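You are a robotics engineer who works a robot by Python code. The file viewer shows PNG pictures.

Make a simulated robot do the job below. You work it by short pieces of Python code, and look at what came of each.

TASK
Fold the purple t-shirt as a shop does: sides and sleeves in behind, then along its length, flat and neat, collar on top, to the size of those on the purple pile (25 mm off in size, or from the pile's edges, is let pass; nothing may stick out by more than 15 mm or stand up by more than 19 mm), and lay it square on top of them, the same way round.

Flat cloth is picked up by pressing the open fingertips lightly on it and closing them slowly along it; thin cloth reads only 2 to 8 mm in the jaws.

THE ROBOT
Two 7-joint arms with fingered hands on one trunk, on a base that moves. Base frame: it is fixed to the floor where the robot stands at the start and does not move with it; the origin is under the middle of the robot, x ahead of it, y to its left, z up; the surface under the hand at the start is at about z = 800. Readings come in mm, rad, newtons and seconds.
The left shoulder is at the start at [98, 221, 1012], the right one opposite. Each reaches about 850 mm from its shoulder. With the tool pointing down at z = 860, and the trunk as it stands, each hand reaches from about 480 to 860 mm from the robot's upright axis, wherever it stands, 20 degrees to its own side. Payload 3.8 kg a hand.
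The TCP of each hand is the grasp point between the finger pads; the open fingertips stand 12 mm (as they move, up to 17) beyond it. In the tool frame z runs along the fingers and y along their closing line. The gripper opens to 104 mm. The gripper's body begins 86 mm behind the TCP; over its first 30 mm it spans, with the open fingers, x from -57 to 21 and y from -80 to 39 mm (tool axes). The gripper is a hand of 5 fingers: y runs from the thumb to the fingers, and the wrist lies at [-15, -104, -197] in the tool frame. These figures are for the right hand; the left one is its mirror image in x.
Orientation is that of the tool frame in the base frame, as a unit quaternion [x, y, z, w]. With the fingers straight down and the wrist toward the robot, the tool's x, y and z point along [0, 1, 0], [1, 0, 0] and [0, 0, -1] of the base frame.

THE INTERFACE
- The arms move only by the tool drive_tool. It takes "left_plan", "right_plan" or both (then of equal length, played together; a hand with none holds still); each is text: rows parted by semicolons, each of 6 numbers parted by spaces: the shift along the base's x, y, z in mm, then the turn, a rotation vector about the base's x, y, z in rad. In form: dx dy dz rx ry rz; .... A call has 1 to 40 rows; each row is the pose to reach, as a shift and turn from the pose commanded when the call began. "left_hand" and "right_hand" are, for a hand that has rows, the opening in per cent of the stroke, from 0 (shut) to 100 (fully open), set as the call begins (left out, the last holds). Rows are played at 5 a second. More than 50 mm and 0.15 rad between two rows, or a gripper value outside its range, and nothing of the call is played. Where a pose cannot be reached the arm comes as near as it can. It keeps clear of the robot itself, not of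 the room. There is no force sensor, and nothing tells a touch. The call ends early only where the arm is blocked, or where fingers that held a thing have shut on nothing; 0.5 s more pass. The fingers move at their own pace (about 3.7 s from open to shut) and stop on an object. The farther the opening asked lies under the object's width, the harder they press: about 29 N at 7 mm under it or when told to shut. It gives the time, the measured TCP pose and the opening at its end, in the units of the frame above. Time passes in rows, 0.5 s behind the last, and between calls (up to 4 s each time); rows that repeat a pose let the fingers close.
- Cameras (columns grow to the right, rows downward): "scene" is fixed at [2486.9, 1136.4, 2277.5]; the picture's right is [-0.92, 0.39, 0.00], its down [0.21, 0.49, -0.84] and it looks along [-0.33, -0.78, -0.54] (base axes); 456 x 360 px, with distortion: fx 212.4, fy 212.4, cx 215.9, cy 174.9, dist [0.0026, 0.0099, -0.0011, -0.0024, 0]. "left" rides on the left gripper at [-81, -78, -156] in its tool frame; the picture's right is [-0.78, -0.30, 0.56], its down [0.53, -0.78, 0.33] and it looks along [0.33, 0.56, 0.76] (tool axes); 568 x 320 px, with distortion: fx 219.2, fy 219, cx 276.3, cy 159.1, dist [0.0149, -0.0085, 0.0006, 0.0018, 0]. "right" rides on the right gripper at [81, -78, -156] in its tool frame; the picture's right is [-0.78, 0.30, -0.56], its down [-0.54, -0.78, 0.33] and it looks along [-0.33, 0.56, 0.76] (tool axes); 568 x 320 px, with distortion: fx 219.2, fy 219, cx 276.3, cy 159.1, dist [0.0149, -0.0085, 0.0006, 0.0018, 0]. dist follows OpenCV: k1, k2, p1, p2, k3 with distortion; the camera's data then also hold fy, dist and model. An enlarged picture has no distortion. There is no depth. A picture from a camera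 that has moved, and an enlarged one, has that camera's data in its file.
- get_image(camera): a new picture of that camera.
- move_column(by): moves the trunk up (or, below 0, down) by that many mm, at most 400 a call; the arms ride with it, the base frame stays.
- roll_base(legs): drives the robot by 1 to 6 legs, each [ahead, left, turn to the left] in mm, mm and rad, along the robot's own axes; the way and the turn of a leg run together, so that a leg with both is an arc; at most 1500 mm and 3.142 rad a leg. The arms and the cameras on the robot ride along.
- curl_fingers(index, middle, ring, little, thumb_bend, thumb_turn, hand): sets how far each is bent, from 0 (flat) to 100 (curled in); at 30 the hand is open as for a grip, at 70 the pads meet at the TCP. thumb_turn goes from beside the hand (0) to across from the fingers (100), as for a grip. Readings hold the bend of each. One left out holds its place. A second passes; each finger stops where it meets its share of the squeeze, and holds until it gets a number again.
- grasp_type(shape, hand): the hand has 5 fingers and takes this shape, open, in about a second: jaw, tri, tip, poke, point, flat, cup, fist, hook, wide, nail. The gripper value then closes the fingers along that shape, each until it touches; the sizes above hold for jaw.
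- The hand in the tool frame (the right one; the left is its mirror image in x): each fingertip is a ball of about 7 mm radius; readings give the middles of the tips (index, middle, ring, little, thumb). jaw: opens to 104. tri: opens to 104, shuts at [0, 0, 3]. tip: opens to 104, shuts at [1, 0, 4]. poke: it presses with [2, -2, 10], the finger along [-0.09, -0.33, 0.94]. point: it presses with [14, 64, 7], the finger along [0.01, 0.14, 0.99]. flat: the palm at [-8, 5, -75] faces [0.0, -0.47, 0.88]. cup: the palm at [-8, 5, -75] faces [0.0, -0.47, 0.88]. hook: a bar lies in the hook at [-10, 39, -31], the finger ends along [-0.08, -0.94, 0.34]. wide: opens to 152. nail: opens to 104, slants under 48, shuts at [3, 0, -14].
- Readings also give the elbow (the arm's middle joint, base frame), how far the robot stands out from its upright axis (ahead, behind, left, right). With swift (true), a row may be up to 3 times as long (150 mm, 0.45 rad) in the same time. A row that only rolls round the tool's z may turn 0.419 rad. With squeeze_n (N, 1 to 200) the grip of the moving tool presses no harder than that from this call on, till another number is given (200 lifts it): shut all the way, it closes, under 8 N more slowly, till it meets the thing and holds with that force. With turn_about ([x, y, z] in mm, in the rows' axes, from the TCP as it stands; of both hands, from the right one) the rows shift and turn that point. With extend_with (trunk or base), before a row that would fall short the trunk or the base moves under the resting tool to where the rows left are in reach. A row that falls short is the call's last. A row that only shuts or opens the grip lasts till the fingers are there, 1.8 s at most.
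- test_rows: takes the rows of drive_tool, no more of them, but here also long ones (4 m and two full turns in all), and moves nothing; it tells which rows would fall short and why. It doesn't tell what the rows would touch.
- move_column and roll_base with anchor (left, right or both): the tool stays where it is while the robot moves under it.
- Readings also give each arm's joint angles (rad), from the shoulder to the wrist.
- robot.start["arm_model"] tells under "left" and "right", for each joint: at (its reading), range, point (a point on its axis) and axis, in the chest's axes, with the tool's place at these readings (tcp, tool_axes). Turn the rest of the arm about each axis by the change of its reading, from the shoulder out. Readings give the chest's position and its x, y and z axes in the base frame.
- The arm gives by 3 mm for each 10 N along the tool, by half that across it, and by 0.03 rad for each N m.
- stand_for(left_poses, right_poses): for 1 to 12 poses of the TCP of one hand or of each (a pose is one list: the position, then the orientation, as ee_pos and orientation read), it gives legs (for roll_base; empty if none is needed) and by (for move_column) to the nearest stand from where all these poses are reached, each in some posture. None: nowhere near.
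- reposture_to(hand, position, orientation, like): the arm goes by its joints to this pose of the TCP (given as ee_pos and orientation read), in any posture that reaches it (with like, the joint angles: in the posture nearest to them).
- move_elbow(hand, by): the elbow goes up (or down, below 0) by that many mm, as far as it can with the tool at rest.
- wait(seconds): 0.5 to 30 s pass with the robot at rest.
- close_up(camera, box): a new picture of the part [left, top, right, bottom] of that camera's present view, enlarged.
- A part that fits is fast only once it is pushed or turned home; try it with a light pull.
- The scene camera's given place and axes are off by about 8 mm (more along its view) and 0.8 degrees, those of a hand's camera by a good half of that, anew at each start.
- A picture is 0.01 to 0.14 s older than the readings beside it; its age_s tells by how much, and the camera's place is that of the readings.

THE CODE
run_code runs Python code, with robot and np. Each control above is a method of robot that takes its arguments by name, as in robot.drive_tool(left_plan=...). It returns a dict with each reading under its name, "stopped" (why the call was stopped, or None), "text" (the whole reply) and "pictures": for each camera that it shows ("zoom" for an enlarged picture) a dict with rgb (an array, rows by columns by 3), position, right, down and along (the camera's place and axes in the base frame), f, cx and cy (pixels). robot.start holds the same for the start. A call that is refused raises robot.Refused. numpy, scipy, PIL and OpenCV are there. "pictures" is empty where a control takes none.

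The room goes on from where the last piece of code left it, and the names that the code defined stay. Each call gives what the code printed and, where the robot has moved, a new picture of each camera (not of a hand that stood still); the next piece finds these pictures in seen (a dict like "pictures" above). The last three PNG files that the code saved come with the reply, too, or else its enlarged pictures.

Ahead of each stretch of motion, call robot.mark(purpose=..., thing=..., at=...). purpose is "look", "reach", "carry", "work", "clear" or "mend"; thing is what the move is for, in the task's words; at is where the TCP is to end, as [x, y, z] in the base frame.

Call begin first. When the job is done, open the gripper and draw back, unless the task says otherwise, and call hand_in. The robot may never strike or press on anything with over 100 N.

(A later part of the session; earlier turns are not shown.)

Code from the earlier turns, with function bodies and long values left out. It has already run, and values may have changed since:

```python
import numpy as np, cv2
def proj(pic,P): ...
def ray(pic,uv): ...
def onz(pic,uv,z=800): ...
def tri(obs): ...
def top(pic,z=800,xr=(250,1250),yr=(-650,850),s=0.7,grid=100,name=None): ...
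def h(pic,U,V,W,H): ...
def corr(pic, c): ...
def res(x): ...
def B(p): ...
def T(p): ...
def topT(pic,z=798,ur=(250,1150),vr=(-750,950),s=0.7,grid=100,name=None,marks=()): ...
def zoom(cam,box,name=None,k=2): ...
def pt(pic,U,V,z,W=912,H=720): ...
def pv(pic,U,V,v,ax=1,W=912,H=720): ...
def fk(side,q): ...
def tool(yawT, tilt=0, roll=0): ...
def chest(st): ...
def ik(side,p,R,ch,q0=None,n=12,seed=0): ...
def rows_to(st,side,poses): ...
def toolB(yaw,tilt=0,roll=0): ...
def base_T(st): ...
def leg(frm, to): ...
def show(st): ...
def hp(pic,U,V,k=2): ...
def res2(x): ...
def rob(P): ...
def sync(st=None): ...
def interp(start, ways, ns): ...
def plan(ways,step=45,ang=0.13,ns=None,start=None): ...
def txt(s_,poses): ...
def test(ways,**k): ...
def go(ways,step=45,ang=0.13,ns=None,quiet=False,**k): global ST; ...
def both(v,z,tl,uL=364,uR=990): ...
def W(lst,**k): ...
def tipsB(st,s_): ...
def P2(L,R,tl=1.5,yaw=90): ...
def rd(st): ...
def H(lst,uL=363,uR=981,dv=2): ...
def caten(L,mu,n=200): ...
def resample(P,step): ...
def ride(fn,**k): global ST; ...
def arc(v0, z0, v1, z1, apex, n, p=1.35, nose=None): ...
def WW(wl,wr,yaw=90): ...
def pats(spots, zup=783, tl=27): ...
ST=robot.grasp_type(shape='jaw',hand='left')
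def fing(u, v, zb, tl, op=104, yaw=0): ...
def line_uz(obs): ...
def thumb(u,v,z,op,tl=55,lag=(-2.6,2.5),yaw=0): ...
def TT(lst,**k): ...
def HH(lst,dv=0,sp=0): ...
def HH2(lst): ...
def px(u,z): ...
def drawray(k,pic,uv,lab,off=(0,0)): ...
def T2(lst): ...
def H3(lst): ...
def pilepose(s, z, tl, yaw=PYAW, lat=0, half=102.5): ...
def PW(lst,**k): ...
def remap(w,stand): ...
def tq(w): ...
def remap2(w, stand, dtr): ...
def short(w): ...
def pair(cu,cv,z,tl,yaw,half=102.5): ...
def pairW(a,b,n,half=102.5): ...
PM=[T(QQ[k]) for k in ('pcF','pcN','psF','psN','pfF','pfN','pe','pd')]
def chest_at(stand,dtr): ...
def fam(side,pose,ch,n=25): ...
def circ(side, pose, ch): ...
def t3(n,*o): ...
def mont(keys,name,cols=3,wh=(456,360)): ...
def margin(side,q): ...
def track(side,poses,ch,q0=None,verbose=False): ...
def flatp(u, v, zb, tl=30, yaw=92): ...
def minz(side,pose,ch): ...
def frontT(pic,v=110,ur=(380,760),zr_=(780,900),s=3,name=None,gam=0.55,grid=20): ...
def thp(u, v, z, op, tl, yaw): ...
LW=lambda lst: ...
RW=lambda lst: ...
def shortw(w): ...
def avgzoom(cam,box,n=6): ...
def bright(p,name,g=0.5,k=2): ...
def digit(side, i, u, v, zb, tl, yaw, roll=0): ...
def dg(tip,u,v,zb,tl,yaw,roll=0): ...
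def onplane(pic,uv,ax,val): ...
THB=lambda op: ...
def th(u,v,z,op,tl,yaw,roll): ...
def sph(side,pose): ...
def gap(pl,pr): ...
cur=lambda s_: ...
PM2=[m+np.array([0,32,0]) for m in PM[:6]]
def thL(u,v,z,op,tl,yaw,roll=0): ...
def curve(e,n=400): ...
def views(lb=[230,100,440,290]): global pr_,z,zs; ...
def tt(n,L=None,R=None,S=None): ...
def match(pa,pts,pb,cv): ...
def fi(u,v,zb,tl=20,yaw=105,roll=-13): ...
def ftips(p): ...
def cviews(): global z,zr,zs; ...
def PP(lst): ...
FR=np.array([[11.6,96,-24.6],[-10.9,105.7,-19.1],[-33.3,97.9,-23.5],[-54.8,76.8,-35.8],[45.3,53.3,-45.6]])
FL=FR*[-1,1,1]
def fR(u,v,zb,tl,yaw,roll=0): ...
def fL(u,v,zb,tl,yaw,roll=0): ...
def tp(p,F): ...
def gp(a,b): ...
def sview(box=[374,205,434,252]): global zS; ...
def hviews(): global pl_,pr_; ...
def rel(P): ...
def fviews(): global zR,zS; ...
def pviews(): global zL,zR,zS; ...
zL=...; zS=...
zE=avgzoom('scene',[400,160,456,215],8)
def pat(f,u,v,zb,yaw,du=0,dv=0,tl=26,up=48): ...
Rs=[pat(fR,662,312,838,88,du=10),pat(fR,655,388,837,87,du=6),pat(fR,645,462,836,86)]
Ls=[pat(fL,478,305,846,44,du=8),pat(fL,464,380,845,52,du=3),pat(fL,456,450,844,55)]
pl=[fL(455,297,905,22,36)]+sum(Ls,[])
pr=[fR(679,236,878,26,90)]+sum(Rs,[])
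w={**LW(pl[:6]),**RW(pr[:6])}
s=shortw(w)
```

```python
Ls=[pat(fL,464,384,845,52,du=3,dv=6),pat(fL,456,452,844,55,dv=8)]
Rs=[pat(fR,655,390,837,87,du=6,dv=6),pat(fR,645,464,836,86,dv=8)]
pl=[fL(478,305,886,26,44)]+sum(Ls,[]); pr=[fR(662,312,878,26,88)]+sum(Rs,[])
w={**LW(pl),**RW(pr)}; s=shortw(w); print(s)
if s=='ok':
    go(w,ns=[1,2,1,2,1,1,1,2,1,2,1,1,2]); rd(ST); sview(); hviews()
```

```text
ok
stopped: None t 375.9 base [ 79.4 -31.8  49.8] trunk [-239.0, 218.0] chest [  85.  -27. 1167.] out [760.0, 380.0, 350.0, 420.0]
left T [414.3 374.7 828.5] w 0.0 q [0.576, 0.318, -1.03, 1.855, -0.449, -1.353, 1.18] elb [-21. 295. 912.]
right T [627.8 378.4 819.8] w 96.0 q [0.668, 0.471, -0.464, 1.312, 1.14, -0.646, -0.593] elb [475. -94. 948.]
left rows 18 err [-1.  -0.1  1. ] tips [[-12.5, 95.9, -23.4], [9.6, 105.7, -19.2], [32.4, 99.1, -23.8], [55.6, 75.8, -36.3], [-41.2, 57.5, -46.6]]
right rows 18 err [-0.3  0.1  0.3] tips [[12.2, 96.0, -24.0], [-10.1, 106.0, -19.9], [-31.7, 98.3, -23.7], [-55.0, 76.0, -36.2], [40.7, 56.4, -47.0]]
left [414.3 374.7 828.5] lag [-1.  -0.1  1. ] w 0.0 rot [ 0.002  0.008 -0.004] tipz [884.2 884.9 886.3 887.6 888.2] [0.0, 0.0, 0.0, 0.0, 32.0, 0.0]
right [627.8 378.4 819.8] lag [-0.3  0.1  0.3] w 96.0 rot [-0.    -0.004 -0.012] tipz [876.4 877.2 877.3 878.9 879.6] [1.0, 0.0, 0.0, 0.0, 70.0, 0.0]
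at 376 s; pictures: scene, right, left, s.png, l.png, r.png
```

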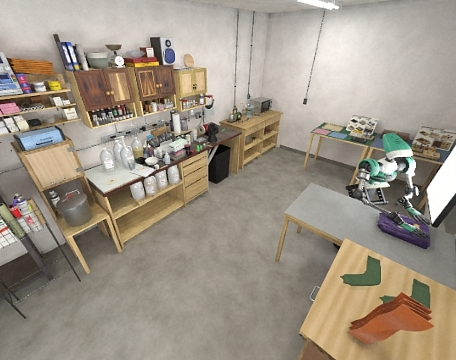

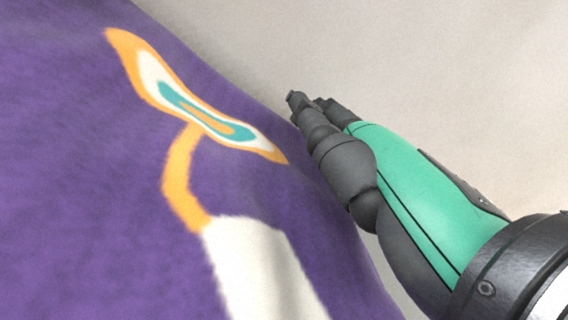

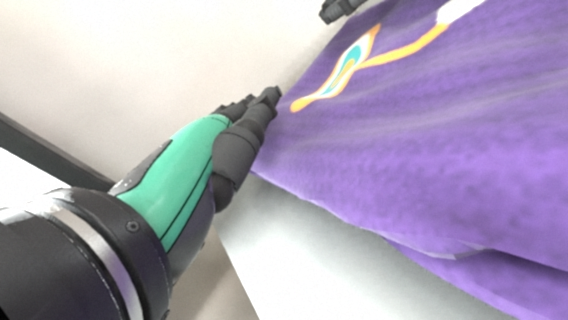

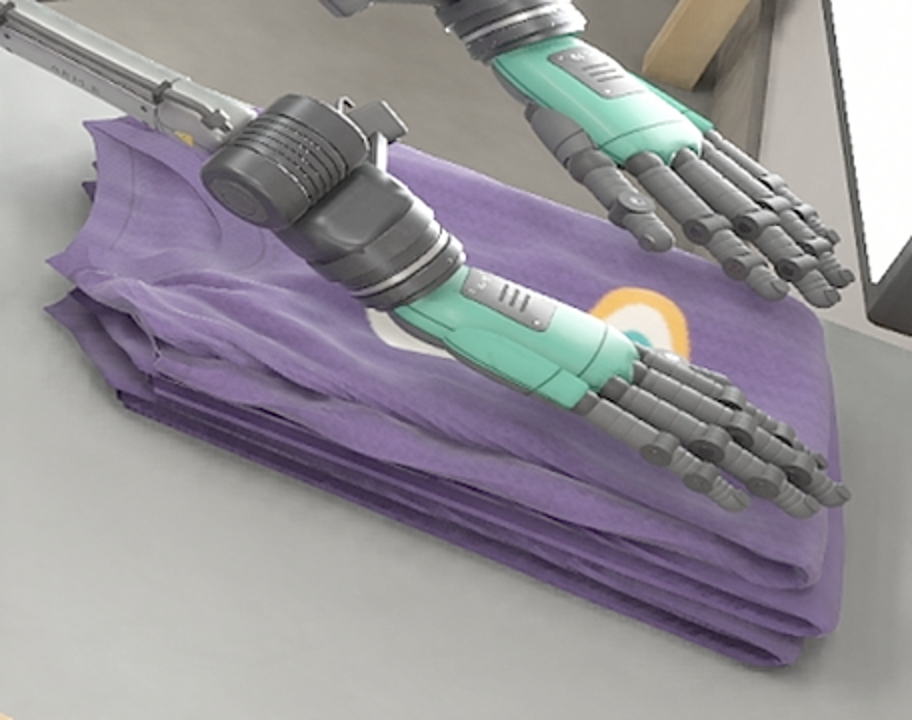

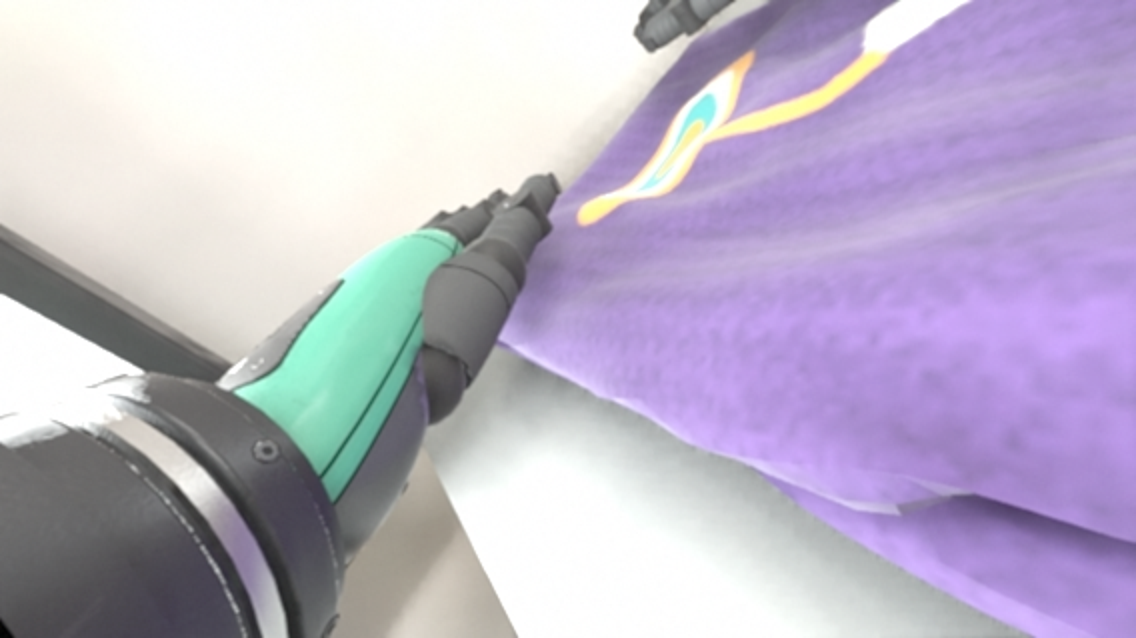

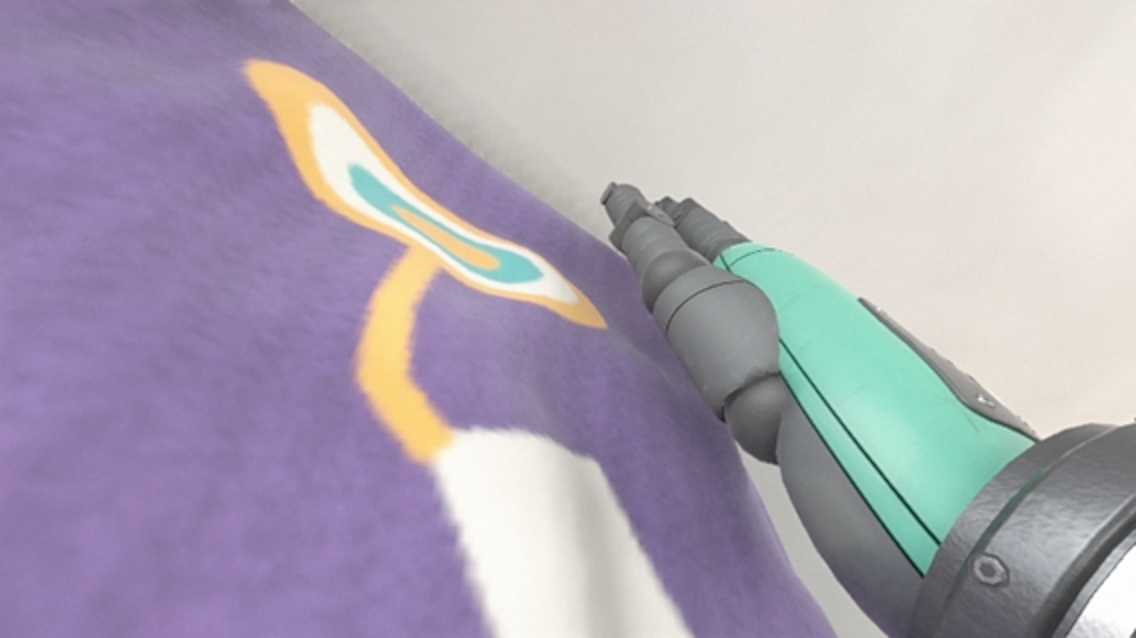

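```python
print(np.round(PM,0)); print(np.round(PM2,0)); print((np.array(PM2)-np.array(PM)).round(0))
FRc=np.array([[6,59,3],[-11,59,4],[-28,60,0],[-43,57,-19],[41,56.5,-47]]);FLc=FRc*[-1,1,1]
def cR(u,v,zc,tl,yaw,roll=0): return dg(FRc[1],u,v,zc-7,tl,yaw,roll)
def cL(u,v,zc,tl,yaw,roll=0): return dg(FLc[1],u,v,zc-7,tl,yaw,roll)
for tl,yr,yl in [(8,80,66),(12,80,70),(12,88,75),(5,72,60)]:
    qr=[cR(622,505,890,tl,yr),cR(622,505,814,tl,yr),cR(625,450,814,tl,yr)]
    ql=[cL(465,500,898,tl,yl),cL(465,500,822,tl,yl),cL(468,445,822,tl,yl)]
    print(tl,yr,yl,shortw({**LW(ql),**RW(qr)})[:150],gp(ql[1],qr[1]),track('left',PP(ql),chest(ST))[0][1],track('right',PP(qr),chest(ST))[0][1]); print(tp(ql[1],FLc),tp(qr[1],FRc))
```

```text
[[646.  99. 818.]
 [502.  86. 816.]
 [706. 142. 829.]
 [437. 118. 828.]
 [680. 447. 834.]
 [415. 434. 828.]
 [543. 369. 826.]
 [576. 237. 833.]]
[[646. 131. 818.]
 [502. 118. 816.]
 [706. 174. 829.]
 [437. 150. 828.]
 [680. 479. 834.]
 [415. 466. 828.]]
Traceback (most recent call last):
  File "code215", line 1, in <module>
    print(np.round(PM,0)); print(np.round(PM2,0)); print((np.array(PM2)-np.array(PM)).round(0))
                                                          ~~~~~~~~~~~~~^~~~~~~~~~~~~
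ValueError: operands could not be broadcast together with shapes (6,3) (8,3)
at 376 s; pictures: none, as the robot has not moved
```

```python
FRc=np.array([[6,59,3],[-11,59,4],[-28,60,0],[-43,57,-19],[41,56.5,-47]]);FLc=FRc*[-1,1,1]
def cR(u,v,zc,tl,yaw,roll=0): return dg(FRc[1],u,v,zc-7,tl,yaw,roll)
def cL(u,v,zc,tl,yaw,roll=0): return dg(FLc[1],u,v,zc-7,tl,yaw,roll)
for tl,yr,yl in [(8,80,66),(12,80,70),(12,88,75),(5,72,60)]:
    qr=[cR(622,505,890,tl,yr),cR(622,505,814,tl,yr),cR(625,450,814,tl,yr)]
    ql=[cL(465,500,898,tl,yl),cL(465,500,822,tl,yl),cL(468,445,822,tl,yl)]
    print(tl,yr,yl,shortw({**LW(ql),**RW(qr)})[:150],gp(ql[1],qr[1]),track('left',PP(ql),chest(ST))[0][1],track('right',PP(qr),chest(ST))[0][1]); print(tp(ql[1],FLc),tp(qr[1],FRc))
```

```text
8 80 66 ok [-4. 18. 18.] (0, 0.5, [61, 299, 942]) (0, 0.61, [466, 13, 995])
[[480, 493, 823], [465, 500, 822], [450, 507, 826], [434, 508, 844], [509, 470, 872]] [[605, 508, 815], [622, 505, 814], [639, 502, 818], [653, 494, 836], [569, 505, 864]]
12 80 70 ok [-10.  18.  18.] (0, 0.47, [67, 291, 940]) (0, 0.63, [463, 2, 983])
[[481, 494, 823], [465, 500, 822], [449, 506, 826], [433, 505, 844], [509, 470, 871]] [[605, 508, 815], [622, 505, 814], [639, 502, 818], [652, 493, 836], [569, 501, 863]]
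12 88 75 ok [-25.  18.  18.] (0, 0.41, [83, 283, 945]) (0, 0.63, [470, 10, 997])
[[481, 495, 823], [465, 500, 822], [449, 505, 826], [432, 502, 844], [512, 474, 871]] [[605, 505, 815], [622, 505, 814], [639, 505, 818], [654, 497, 836], [570, 494, 863]]
5 72 60 ok [14. 18. 18.] (0, 0.55, [51, 309, 944]) (0, 0.58, [459, 22, 996])
[[480, 491, 823], [465, 500, 822], [451, 509, 826], [435, 513, 845], [507, 468, 873]] [[606, 510, 815], [622, 505, 814], [638, 500, 818], [651, 491, 837], [570, 514, 865]]
at 376 s; pictures: scene
```

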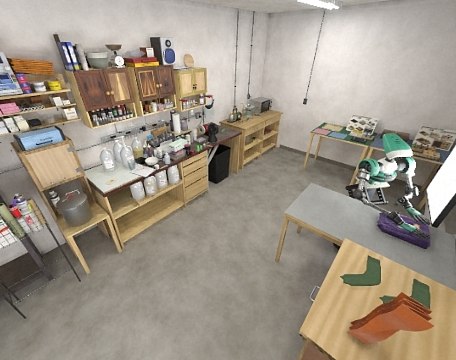

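```python
robot.mark(purpose='mend',thing='purple pile',at=B(np.array([630,400,822.])).tolist())
tl,yr,yl=6,78,55
qr=[cR(638,508,880,tl,yr),cR(638,508,814,tl,yr),cR(641,452,814,tl,yr)]
ql=[cL(448,505,888,tl,yl),cL(448,505,822,tl,yl),cL(451,449,822,tl,yl)]
s=shortw({**LW(ql),**RW(qr)}); g=gp(ql[1],qr[1]); print(s,g,tp(ql[1],FLc),tp(qr[1],FRc))
if s=='ok' and g[0]>20:
    go({**LW(ql[:1]),**RW(qr[:1])},ns=[4],quiet=True)
    ride(robot.curl_fingers,index=30,middle=30,ring=30,little=30,hand='left')
    ride(robot.curl_fingers,index=30,middle=30,ring=30,little=30,hand='right')
    rd(ST); print(ST['left_fingertips'],ST['right_fingertips']); sview([385,205,445,252]); hviews()
```

```text
ok [39. 18. 18.] [[462, 495, 823], [448, 505, 822], [434, 515, 826], [419, 520, 845], [486, 469, 872]] [[621, 511, 815], [638, 508, 814], [655, 505, 818], [668, 497, 837], [586, 511, 864]]
stopped: None t 378.6 base [ 79.4 -31.9  49.8] trunk [-239.0, 218.0] chest [  85.  -27. 1167.] out [830.0, 380.0, 350.0, 350.0]
left T [422.3 450.3 886.9] w 43.4 q [0.834, 0.251, -0.763, 1.676, 0.112, -1.52, 0.829] elb [ 32. 336. 958.]
right T [614.7 452.5 877.5] w 96.0 q [1.108, 0.22, -0.628, 0.976, 0.731, -1.021, -0.138] elb [ 479.   25. 1022.]
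[]
stopped: None t 380.6 base [ 79.4 -31.9  49.8] trunk [-239.0, 218.0] chest [  85.  -27. 1167.] out [790.0, 380.0, 350.0, 350.0]
left T [422.3 450.3 886.9] w 45.7 q [0.834, 0.251, -0.763, 1.676, 0.112, -1.52, 0.829] elb [ 32. 336. 958.]
right T [614.1 452.2 878.3] w 46.6 q [1.107, 0.222, -0.628, 0.983, 0.73, -1.023, -0.134] elb [ 479.   24. 1022.]
[]
left [422.3 450.3 886.9] lag [-0.6 -0.5  1.5] w 45.7 rot [-0.002  0.01  -0.005] tipz [882.1 882.  886.  903.4 931.6] [30.0, 30.0, 30.0, 32.0, 33.0, 12.0]
right [614.1 452.2 878.3] lag [-0.2 -0.6  0.1] w 46.6 rot [-0.002 -0.007 -0.004] tipz [872.6 873.4 878.  895.3 923.5] [31.0, 30.0, 30.0, 33.0, 34.0, 19.0]
[[-6.1, 58.0, 3.6], [10.2, 59.0, 3.9], [26.9, 59.8, 0.1], [47.2, 55.6, -17.7], [-40.0, 57.2, -46.5]] [[6.1, 56.8, 4.7], [-10.7, 58.9, 4.2], [-26.9, 59.8, -0.2], [-47.3, 55.4, -17.9], [40.4, 56.7, -46.8]]
at 381 s; pictures: scene, right, left, s.png, l.png, r.png
```

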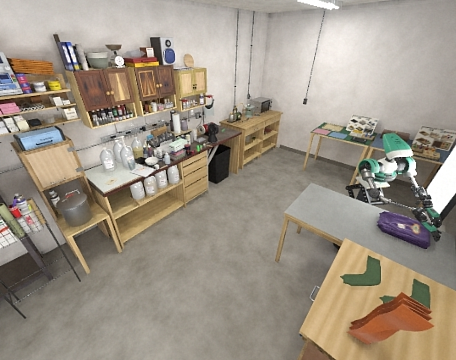

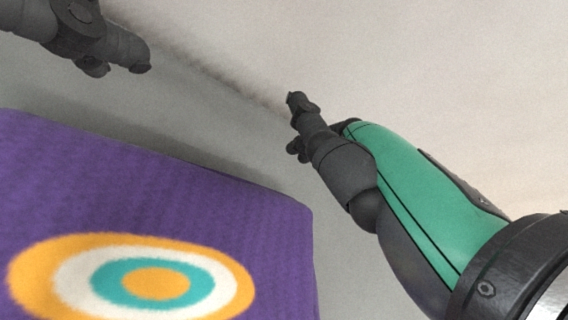

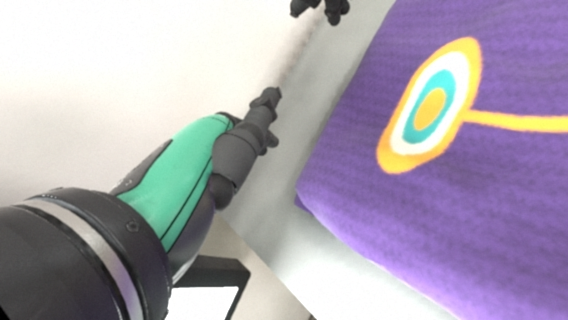

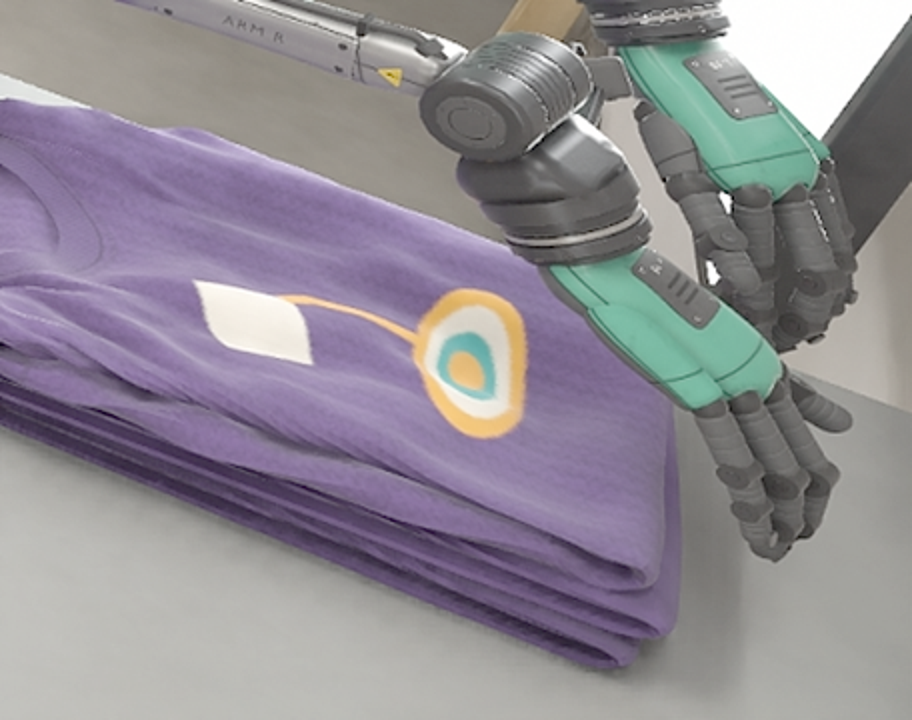

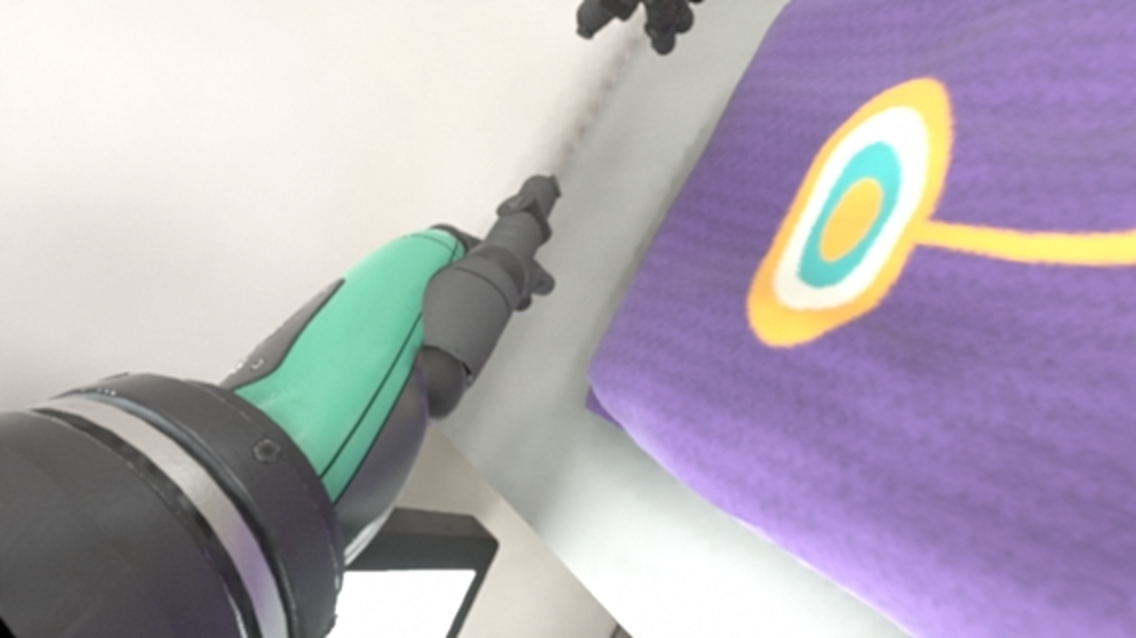

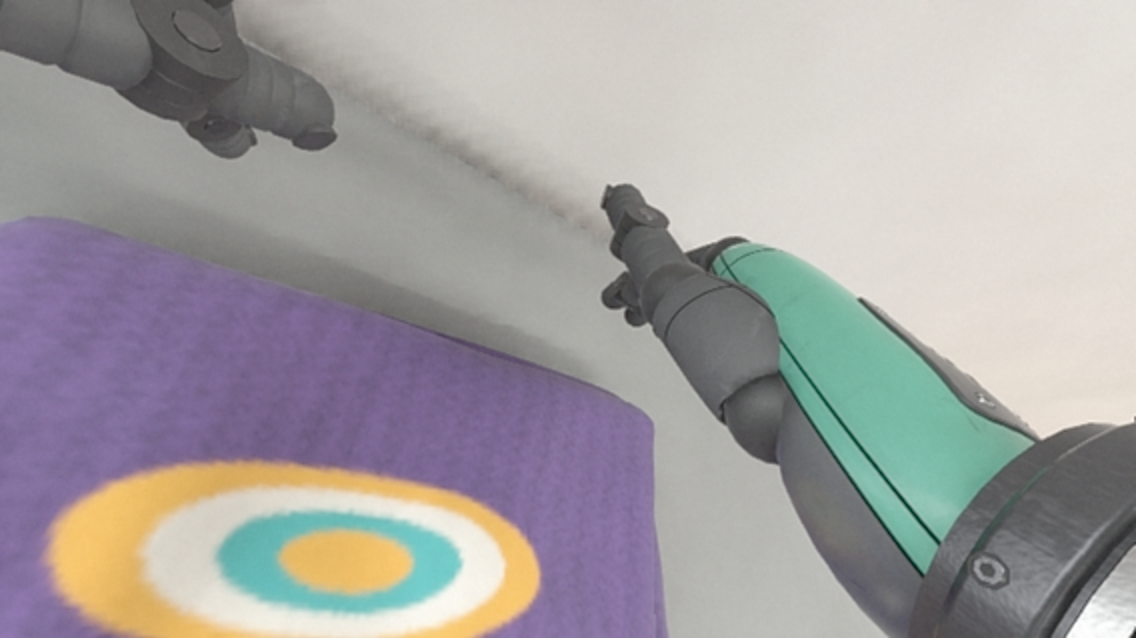

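```python
yr=82
qr=[cR(636,503,840,tl,yr),cR(636,500,814,tl,yr),cR(636,488,814,tl,yr),cR(636,466,814,tl,yr)]
ql=[cL(448,505,848,tl,yl),cL(448,502,822,tl,yl),cL(448,490,822,tl,yl),cL(448,468,822,tl,yl)]
w={**LW(ql),**RW(qr)}; s=shortw(w); g=gp(ql[1],qr[1]); print(s,g)
z0=avgzoom('scene',[370,205,440,255],8); bright(z0,'s0.png',0.6,k=2)
if s=='ok' and g[0]>15:
    go(w,ns=[2,2,2,5]); rd(ST); print(T(tipsB(ST,'left')).round(0),T(tipsB(ST,'right')).round(0)); sview([370,205,440,255])
```

```text
ok [40. 18. 18.]
stopped: None t 383.3 base [ 79.4 -31.9  49.8] trunk [-239.0, 218.0] chest [  84.  -27. 1167.] out [760.0, 380.0, 340.0, 370.0]
left T [422.9 412.7 821.8] w 43.4 q [0.719, 0.239, -0.852, 1.667, 0.002, -1.436, 0.935] elb [ 20. 313. 934.]
right T [615.8 408.3 811.8] w 44.8 q [0.932, 0.314, -0.599, 1.084, 0.801, -0.955, -0.264] elb [479. -18. 984.]
left rows 11 err [-0.2 -0.6  2. ] tips [[-8.8, 59.9, 1.7], [10.2, 59.0, 3.9], [26.9, 59.8, 0.1], [47.2, 55.6, -17.7], [-40.0, 57.2, -46.5]]
right rows 11 err [-1.1 -0.7 -0. ] tips [[8.4, 60.3, 1.8], [-10.7, 58.9, 4.2], [-26.9, 59.8, -0.2], [-47.2, 57.0, -18.4], [40.3, 57.4, -46.5]]
left [422.9 412.7 821.8] lag [-0.2 -0.6  2. ] w 43.4 rot [ 0.002  0.008 -0.001] tipz [819.1 817.  821.  838.4 866.6] [28.0, 30.0, 30.0, 32.0, 33.0, 13.0]
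right [615.8 408.3 811.8] lag [-1.1 -0.7 -0. ] w 44.8 rot [-0.003 -0.004 -0.007] tipz [809.1 806.7 811.2 829.1 856.7] [29.0, 30.0, 30.0, 31.0, 34.0, 18.0]
[[464. 457. 826.]
 [448. 467. 824.]
 [435. 477. 828.]
 [415. 484. 845.]
 [486. 432. 874.]] [[616. 469. 816.]
 [635. 465. 814.]
 [651. 463. 818.]
 [670. 456. 836.]
 [583. 466. 864.]]
at 383 s; pictures: scene, right, left, s0.png, s.png
```

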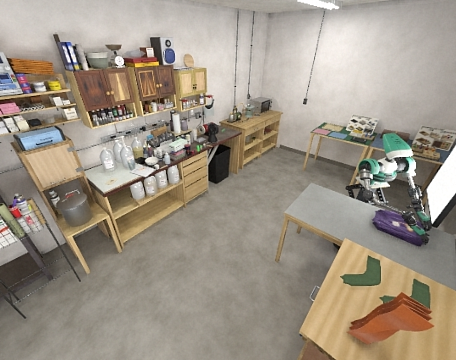

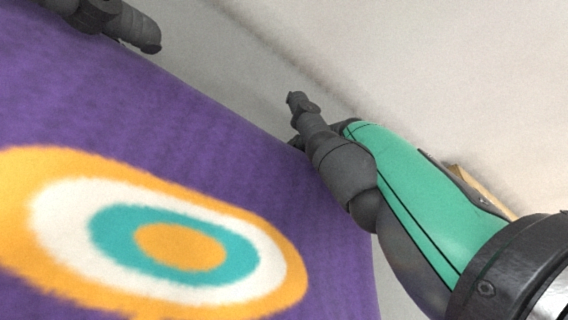

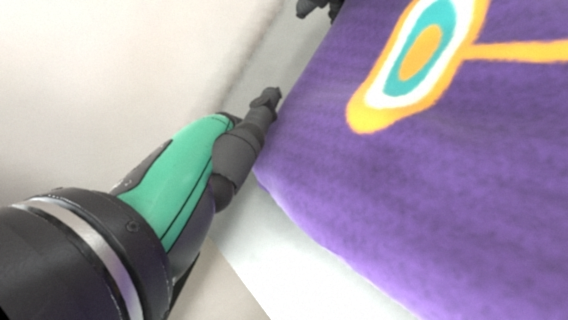

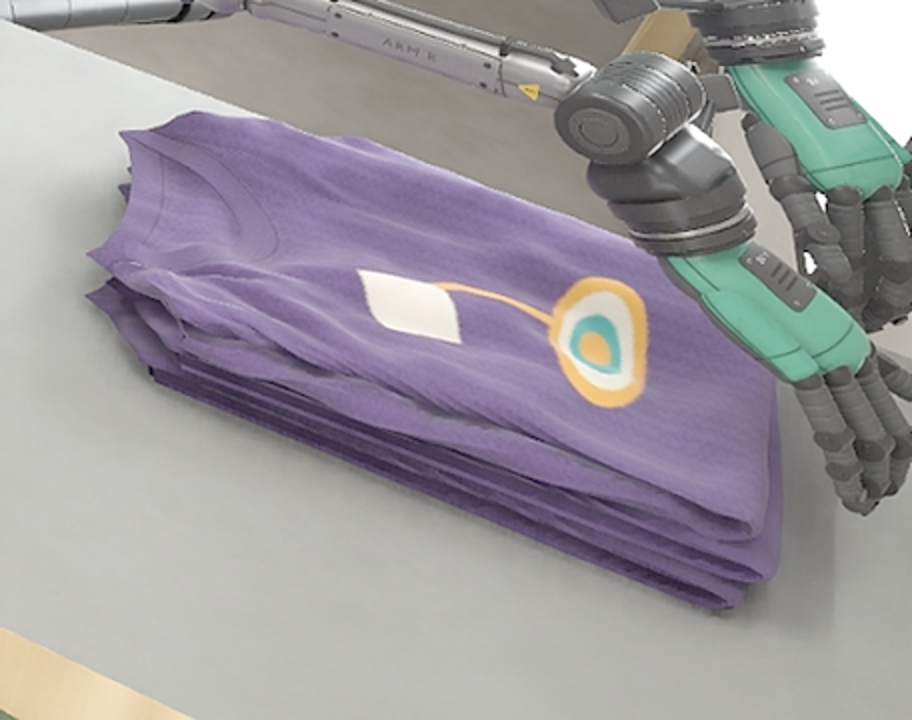

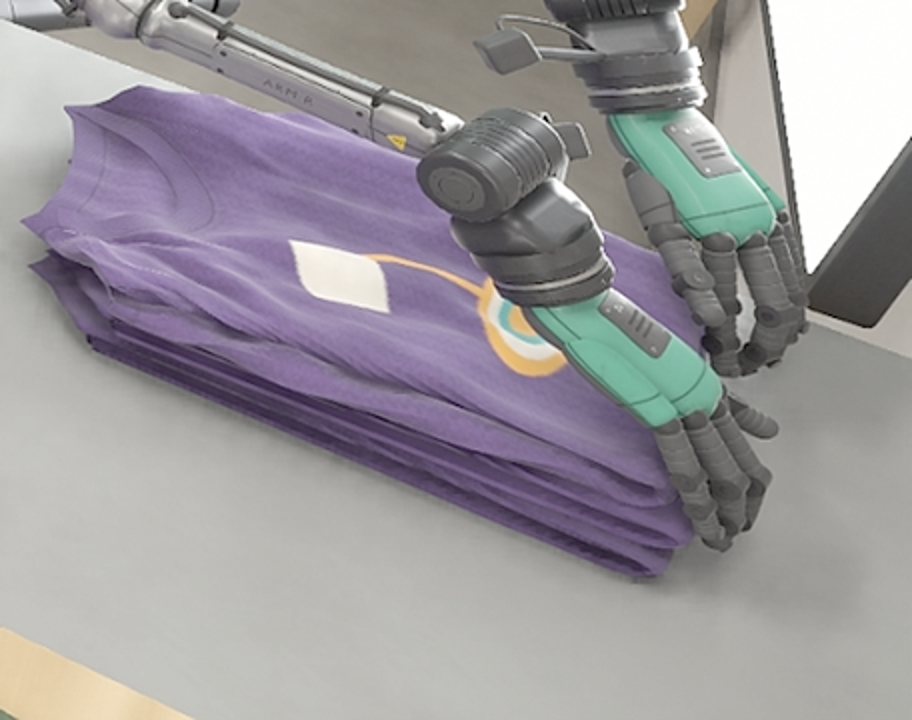

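```python
for n,a,b,zz_ in [('low tip',(86,295),(28,266),797),('low sh',(152,380),(90,348),797),('low nose',(725,607),(655,577),797),('top nose',(765,582),(685,548),815),('shirt far tip',(88,254),(20,221),833),('shirt near tip',(120,132),(65,106),836),('d',(358,270),(290,240),855)]:
    A=onplane(z0,hp(0,*a),2,zz_);Bq=onplane(zS,hp(0,*b),2,zz_); print(n,A.round(0),Bq.round(0),(Bq-A).round(0))
a=avgzoom('scene',[368,212,398,236],10); bright(a,'s.png',0.55,k=2)
b=avgzoom('scene',[405,228,435,252],10); bright(b,'s2.png',0.55,k=2)
```

```text
low tip [640. 125. 797.] [634.  89. 797.] [ -6. -36.   0.]
low sh [702. 174. 797.] [696. 137. 797.] [ -6. -37.   0.]
low nose [686. 473. 797.] [686. 439. 797.] [ -0. -34.   0.]
top nose [671. 484. 815.] [670. 446. 815.] [ -1. -38.   0.]
shirt far tip [644. 115. 833.] [638.  73. 833.] [ -6. -42.   0.]
shirt near tip [488. 108. 836.] [482.  72. 836.] [ -6. -36.   0.]
d [572. 253. 855.] [568. 214. 855.] [ -4. -39.   0.]
at 384 s; pictures: s.png, s2.png
```

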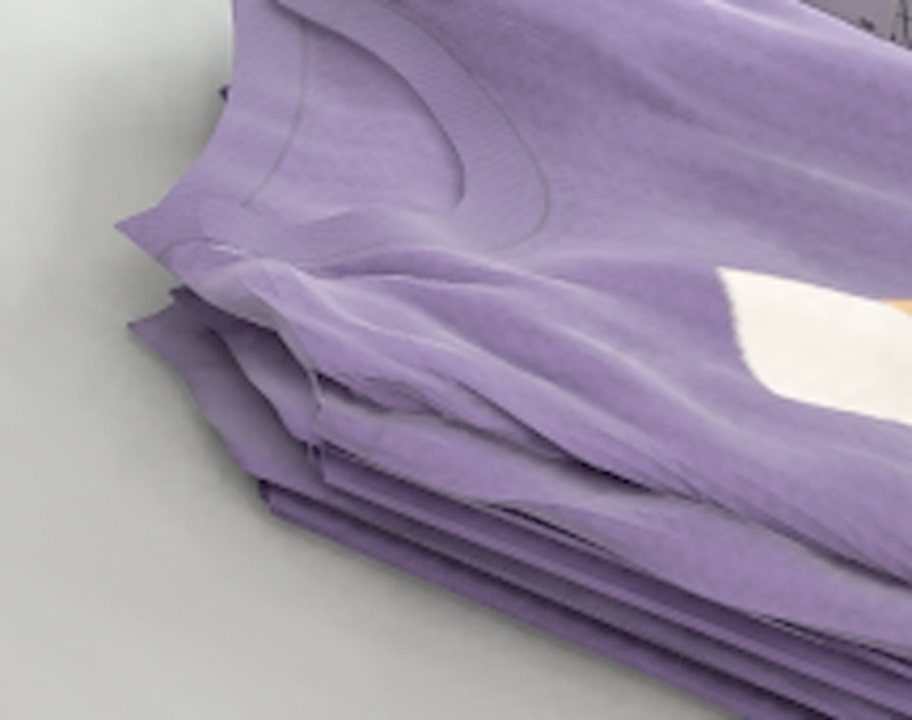

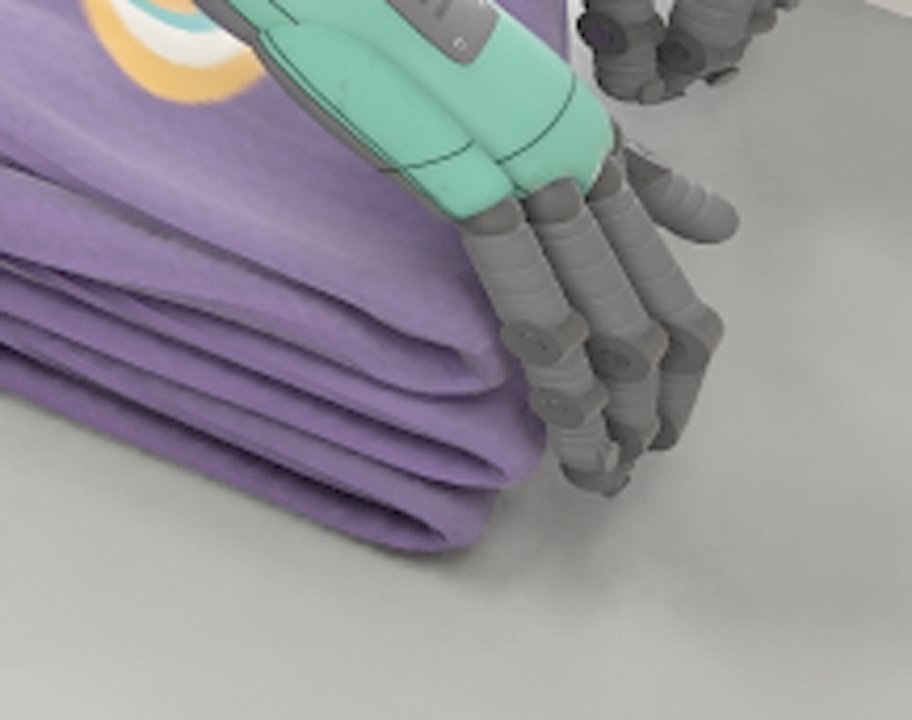

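```python
for n,uv,zz_ in [('top tip',(172,290),817),('low tip',(127,325),797),('shirt tip',(115,225),833),('top sh',(322,475),817),('hem corner',(320,440),832)]: print(n,onplane(a,hp(0,*uv),2,zz_).round(0))
for n,uv,zz_ in [('top nose',(545,440),822),('shirt nose',(512,370),838),('low nose',(495,510),803)]: print(n,onplane(b,hp(0,*uv),2,zz_).round(0))
qr=[cR(636,476,820,tl,yr),cR(636,478,885,tl,yr),fR(625,420,905,20,84)]
ql=[cL(448,478,828,tl,yl),cL(448,480,893,tl,yl),fL(468,412,913,20,55)]
print(np.round(qr),np.round(ql))
w={**LW(ql[:2]),**RW(qr[:2])}; s=shortw(w); print(s)
if s=='ok':
    go(w,ns=[2,3],quiet=True)
    ride(robot.grasp_type,shape='flat',hand='left'); ride(robot.grasp_type,shape='flat',hand='right')
    zS=avgzoom('scene',[366,200,436,252],8); bright(zS,'s.png',0.6,k=2); hviews()
```

```text
top tip [636.  94. 817.]
low tip [635.  88. 797.]
shirt tip [638.  73. 833.]
top sh [697. 144. 817.]
hem corner [701. 139. 832.]
top nose [655. 446. 822.]
shirt nose [652. 432. 838.]
low nose [669. 443. 803.]
[[617. 419. 818.   6.  82.   0.]
 [617. 421. 883.   6.  82.   0.]
 [604. 329. 858.  20.  84.   0.]] [[423. 423. 826.   6.  55.   0.]
 [423. 425. 891.   6.  55.   0.]
 [424. 330. 866.  20.  55.   0.]]
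ok
stopped: None t 386.5 base [ 79.4 -31.9  49.8] trunk [-239.0, 218.0] chest [  85.  -27. 1167.] out [770.0, 380.0, 340.0, 370.0]
left T [422.3 424.  892.5] w 96.0 q [0.812, 0.225, -0.778, 1.735, 0.075, -1.581, 0.852] elb [ 36. 328. 952.]
right T [616.3 420.4 883.1] w 45.8 q [1.035, 0.311, -0.585, 1.136, 0.794, -1.093, -0.201] elb [ 490.   -4. 1008.]
[]
stopped: None t 387.4 base [ 79.4 -31.9  49.8] trunk [-239.0, 218.0] chest [  85.  -27. 1167.] out [800.0, 380.0, 340.0, 370.0]
left T [422.4 424.1 892.5] w 96.0 q [0.812, 0.225, -0.778, 1.735, 0.075, -1.581, 0.852] elb [ 36. 328. 952.]
right T [616.3 420.4 883.1] w 0.0 q [1.035, 0.311, -0.585, 1.136, 0.794, -1.093, -0.201] elb [ 490.   -4. 1008.]
[]
at 387 s; pictures: scene, right, left, s.png, l.png, r.png
```

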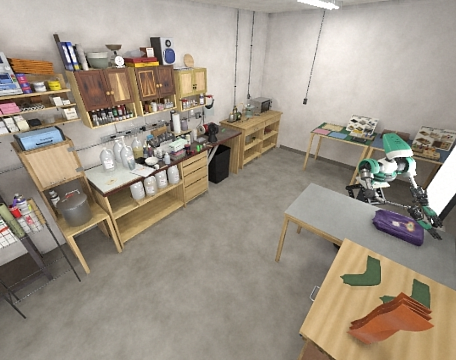

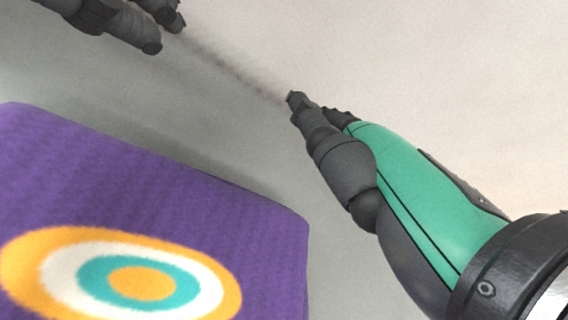

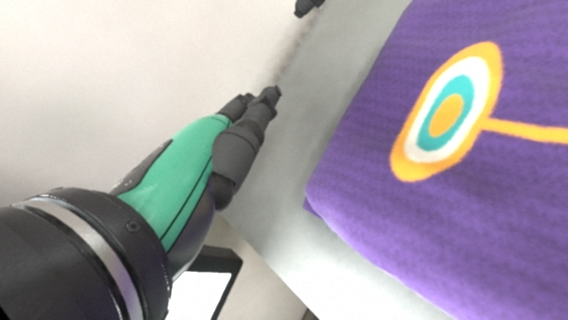

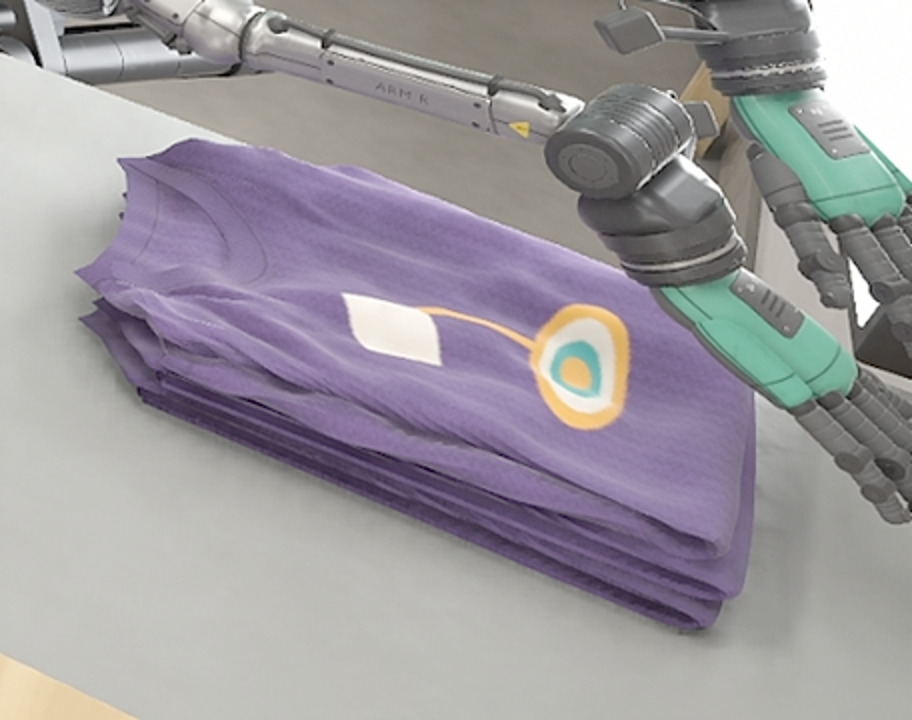

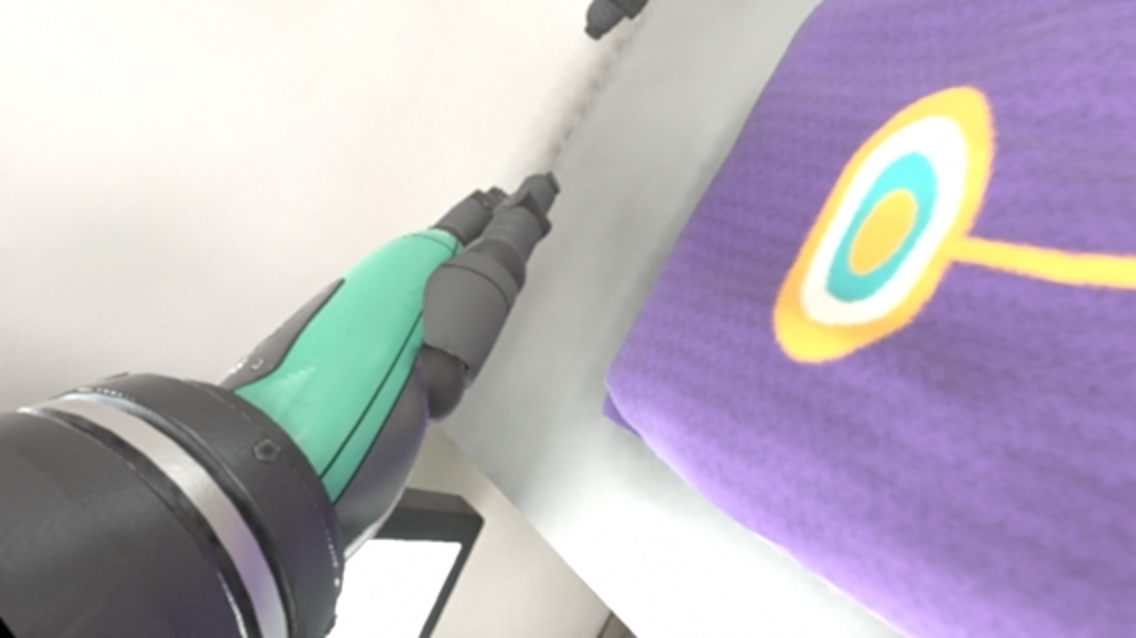

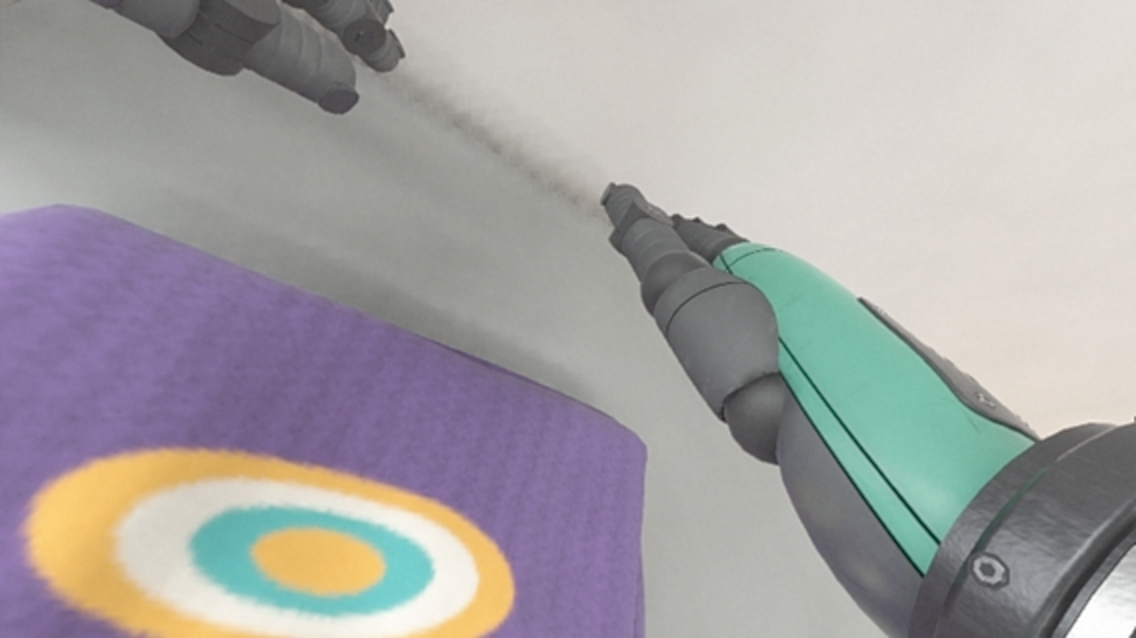

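```python
robot.mark(purpose='work',thing='purple t-shirt, square on the pile',at=B(np.array([610,335,790.])).tolist())
pr=[fR(630,410,885,20,85),fR(630,405,848,20,86),fR(630,405,836,20,86),fR(630,423,836,20,86)]
pl=[fL(470,405,893,20,55),fL(470,402,856,20,55),fL(470,402,844,20,55),fL(470,412,844,20,55)]
w={**LW(pl),**RW(pr)}; s=shortw(w); print(s,gp(pl[2],pr[2]))
BX=[366,200,436,252]; z0=zS
if s=='ok':
    go(w,ns=[4,2,2,5]); rd(ST); sview(BX)
```

```text
ok [50. 18. 18.]
stopped: None t 390.5 base [ 79.4 -31.9  49.8] trunk [-239.0, 218.0] chest [  84.  -28. 1167.] out [720.0, 380.0, 330.0, 440.0]
left T [425.4 328.1 800.7] w 0.0 q [0.597, 0.234, -1.114, 1.785, -0.407, -1.428, 1.225] elb [  2. 283. 909.]
right T [612.2 330.7 790.6] w 96.0 q [0.548, 0.564, -0.459, 1.457, 1.061, -0.693, -0.482] elb [ 473. -134.  941.]
left rows 13 err [-0.3 -1.6  3.8] tips [[-11.6, 97.2, -25.1], [10.9, 107.8, -22.9], [33.4, 97.7, -22.5], [54.7, 77.6, -38.2], [-39.8, 57.3, -46.6]]
right rows 13 err [-0.4 -0.5  1.7] tips [[11.0, 95.6, -24.9], [-11.6, 107.4, -19.7], [-32.9, 97.9, -24.0], [-55.4, 75.0, -35.7], [39.8, 57.1, -47.1]]
left [425.4 328.1 800.7] lag [-0.3 -1.6  3.8] w 0.0 rot [ 0.004  0.002 -0.001] tipz [850.6 852.3 848.5 856.4 857. ] [0.0, 0.0, 0.0, 0.0, 70.0, 0.0]
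right [612.2 330.7 790.6] lag [-0.4 -0.5  1.7] w 96.0 rot [ 0.006 -0.01  -0.012] tipz [840.1 839.6 840.5 843.7 847.3] [0.0, 0.0, 0.0, 1.0, 70.0, 0.0]
at 391 s; pictures: scene, right, left, s.png
```

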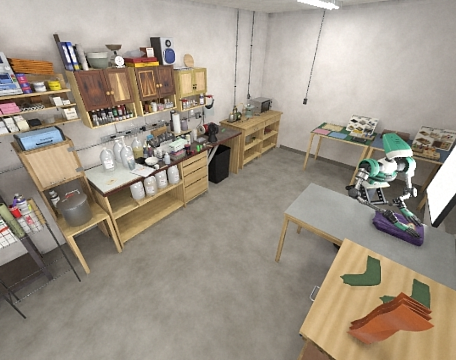

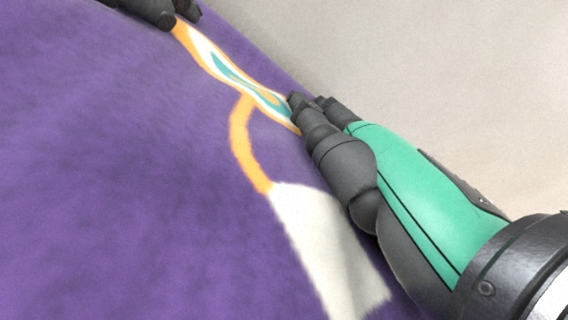

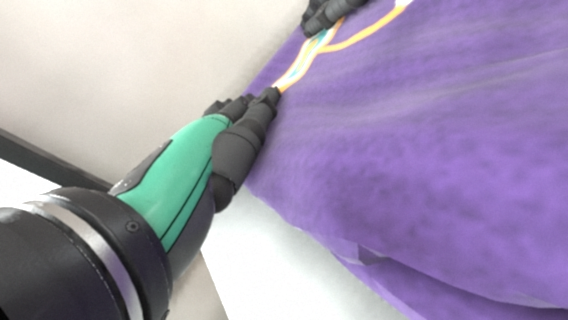

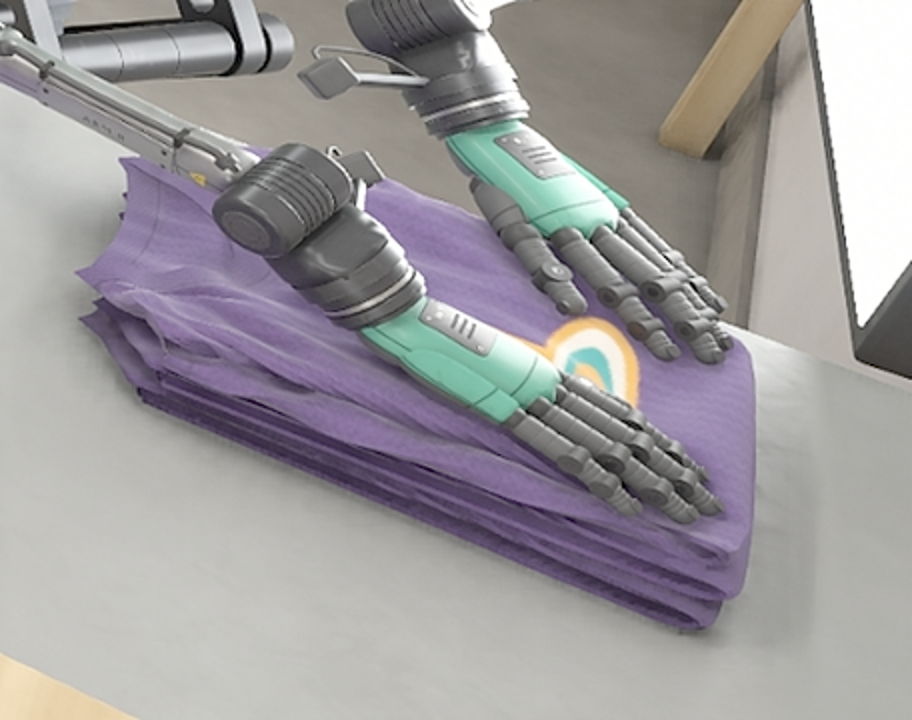

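```python
pr=[fR(630,435,835,20,86)]; pl=[fL(470,420,844,20,55)]
w={**LW(pl),**RW(pr)}; s=shortw(w); print(s)
if s=='ok':
    go(w,ns=[4]); rd(ST); sview(BX)
    a=avgzoom('scene',[368,212,398,236],10); bright(a,'s1.png',0.55,k=2)
    b=avgzoom('scene',[405,228,435,252],10); bright(b,'s2.png',0.55,k=2)
```

```text
ok
stopped: None t 392.1 base [ 79.4 -31.9  49.8] trunk [-239.0, 218.0] chest [  84.  -28. 1167.] out [730.0, 380.0, 330.0, 440.0]
left T [425.  336.2 800.5] w 96.0 q [0.602, 0.243, -1.1, 1.78, -0.391, -1.414, 1.216] elb [  1. 286. 911.]
right T [612.  342.2 790.2] w 96.0 q [0.579, 0.534, -0.473, 1.419, 1.051, -0.691, -0.487] elb [ 473. -123.  942.]
left rows 4 err [-0.7 -1.6  3.6] tips [[-11.7, 96.4, -24.0], [10.6, 106.1, -18.2], [32.6, 98.4, -22.5], [54.7, 77.6, -38.2], [-39.7, 56.9, -48.0]]
right rows 4 err [-0.7 -1.   2.3] tips [[11.9, 96.0, -24.1], [-10.4, 105.3, -19.1], [-33.2, 96.4, -21.8], [-55.4, 75.0, -35.7], [39.8, 57.1, -47.1]]
left [425.  336.2 800.5] lag [-0.7 -1.6  3.6] w 96.0 rot [ 0.003  0.005 -0.   ] tipz [848.9 846.9 848.4 856.2 857.8] [1.0, 0.0, 0.0, 0.0, 72.0, 0.0]
right [612.  342.2 790.2] lag [-0.7 -1.   2.3] w 96.0 rot [ 0.006 -0.01  -0.01 ] tipz [839.1 837.9 837.5 843.3 846.8] [0.0, 0.0, 0.0, 1.0, 70.0, 0.0]
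at 393 s; pictures: scene, right, left, s.png, s1.png, s2.png
```

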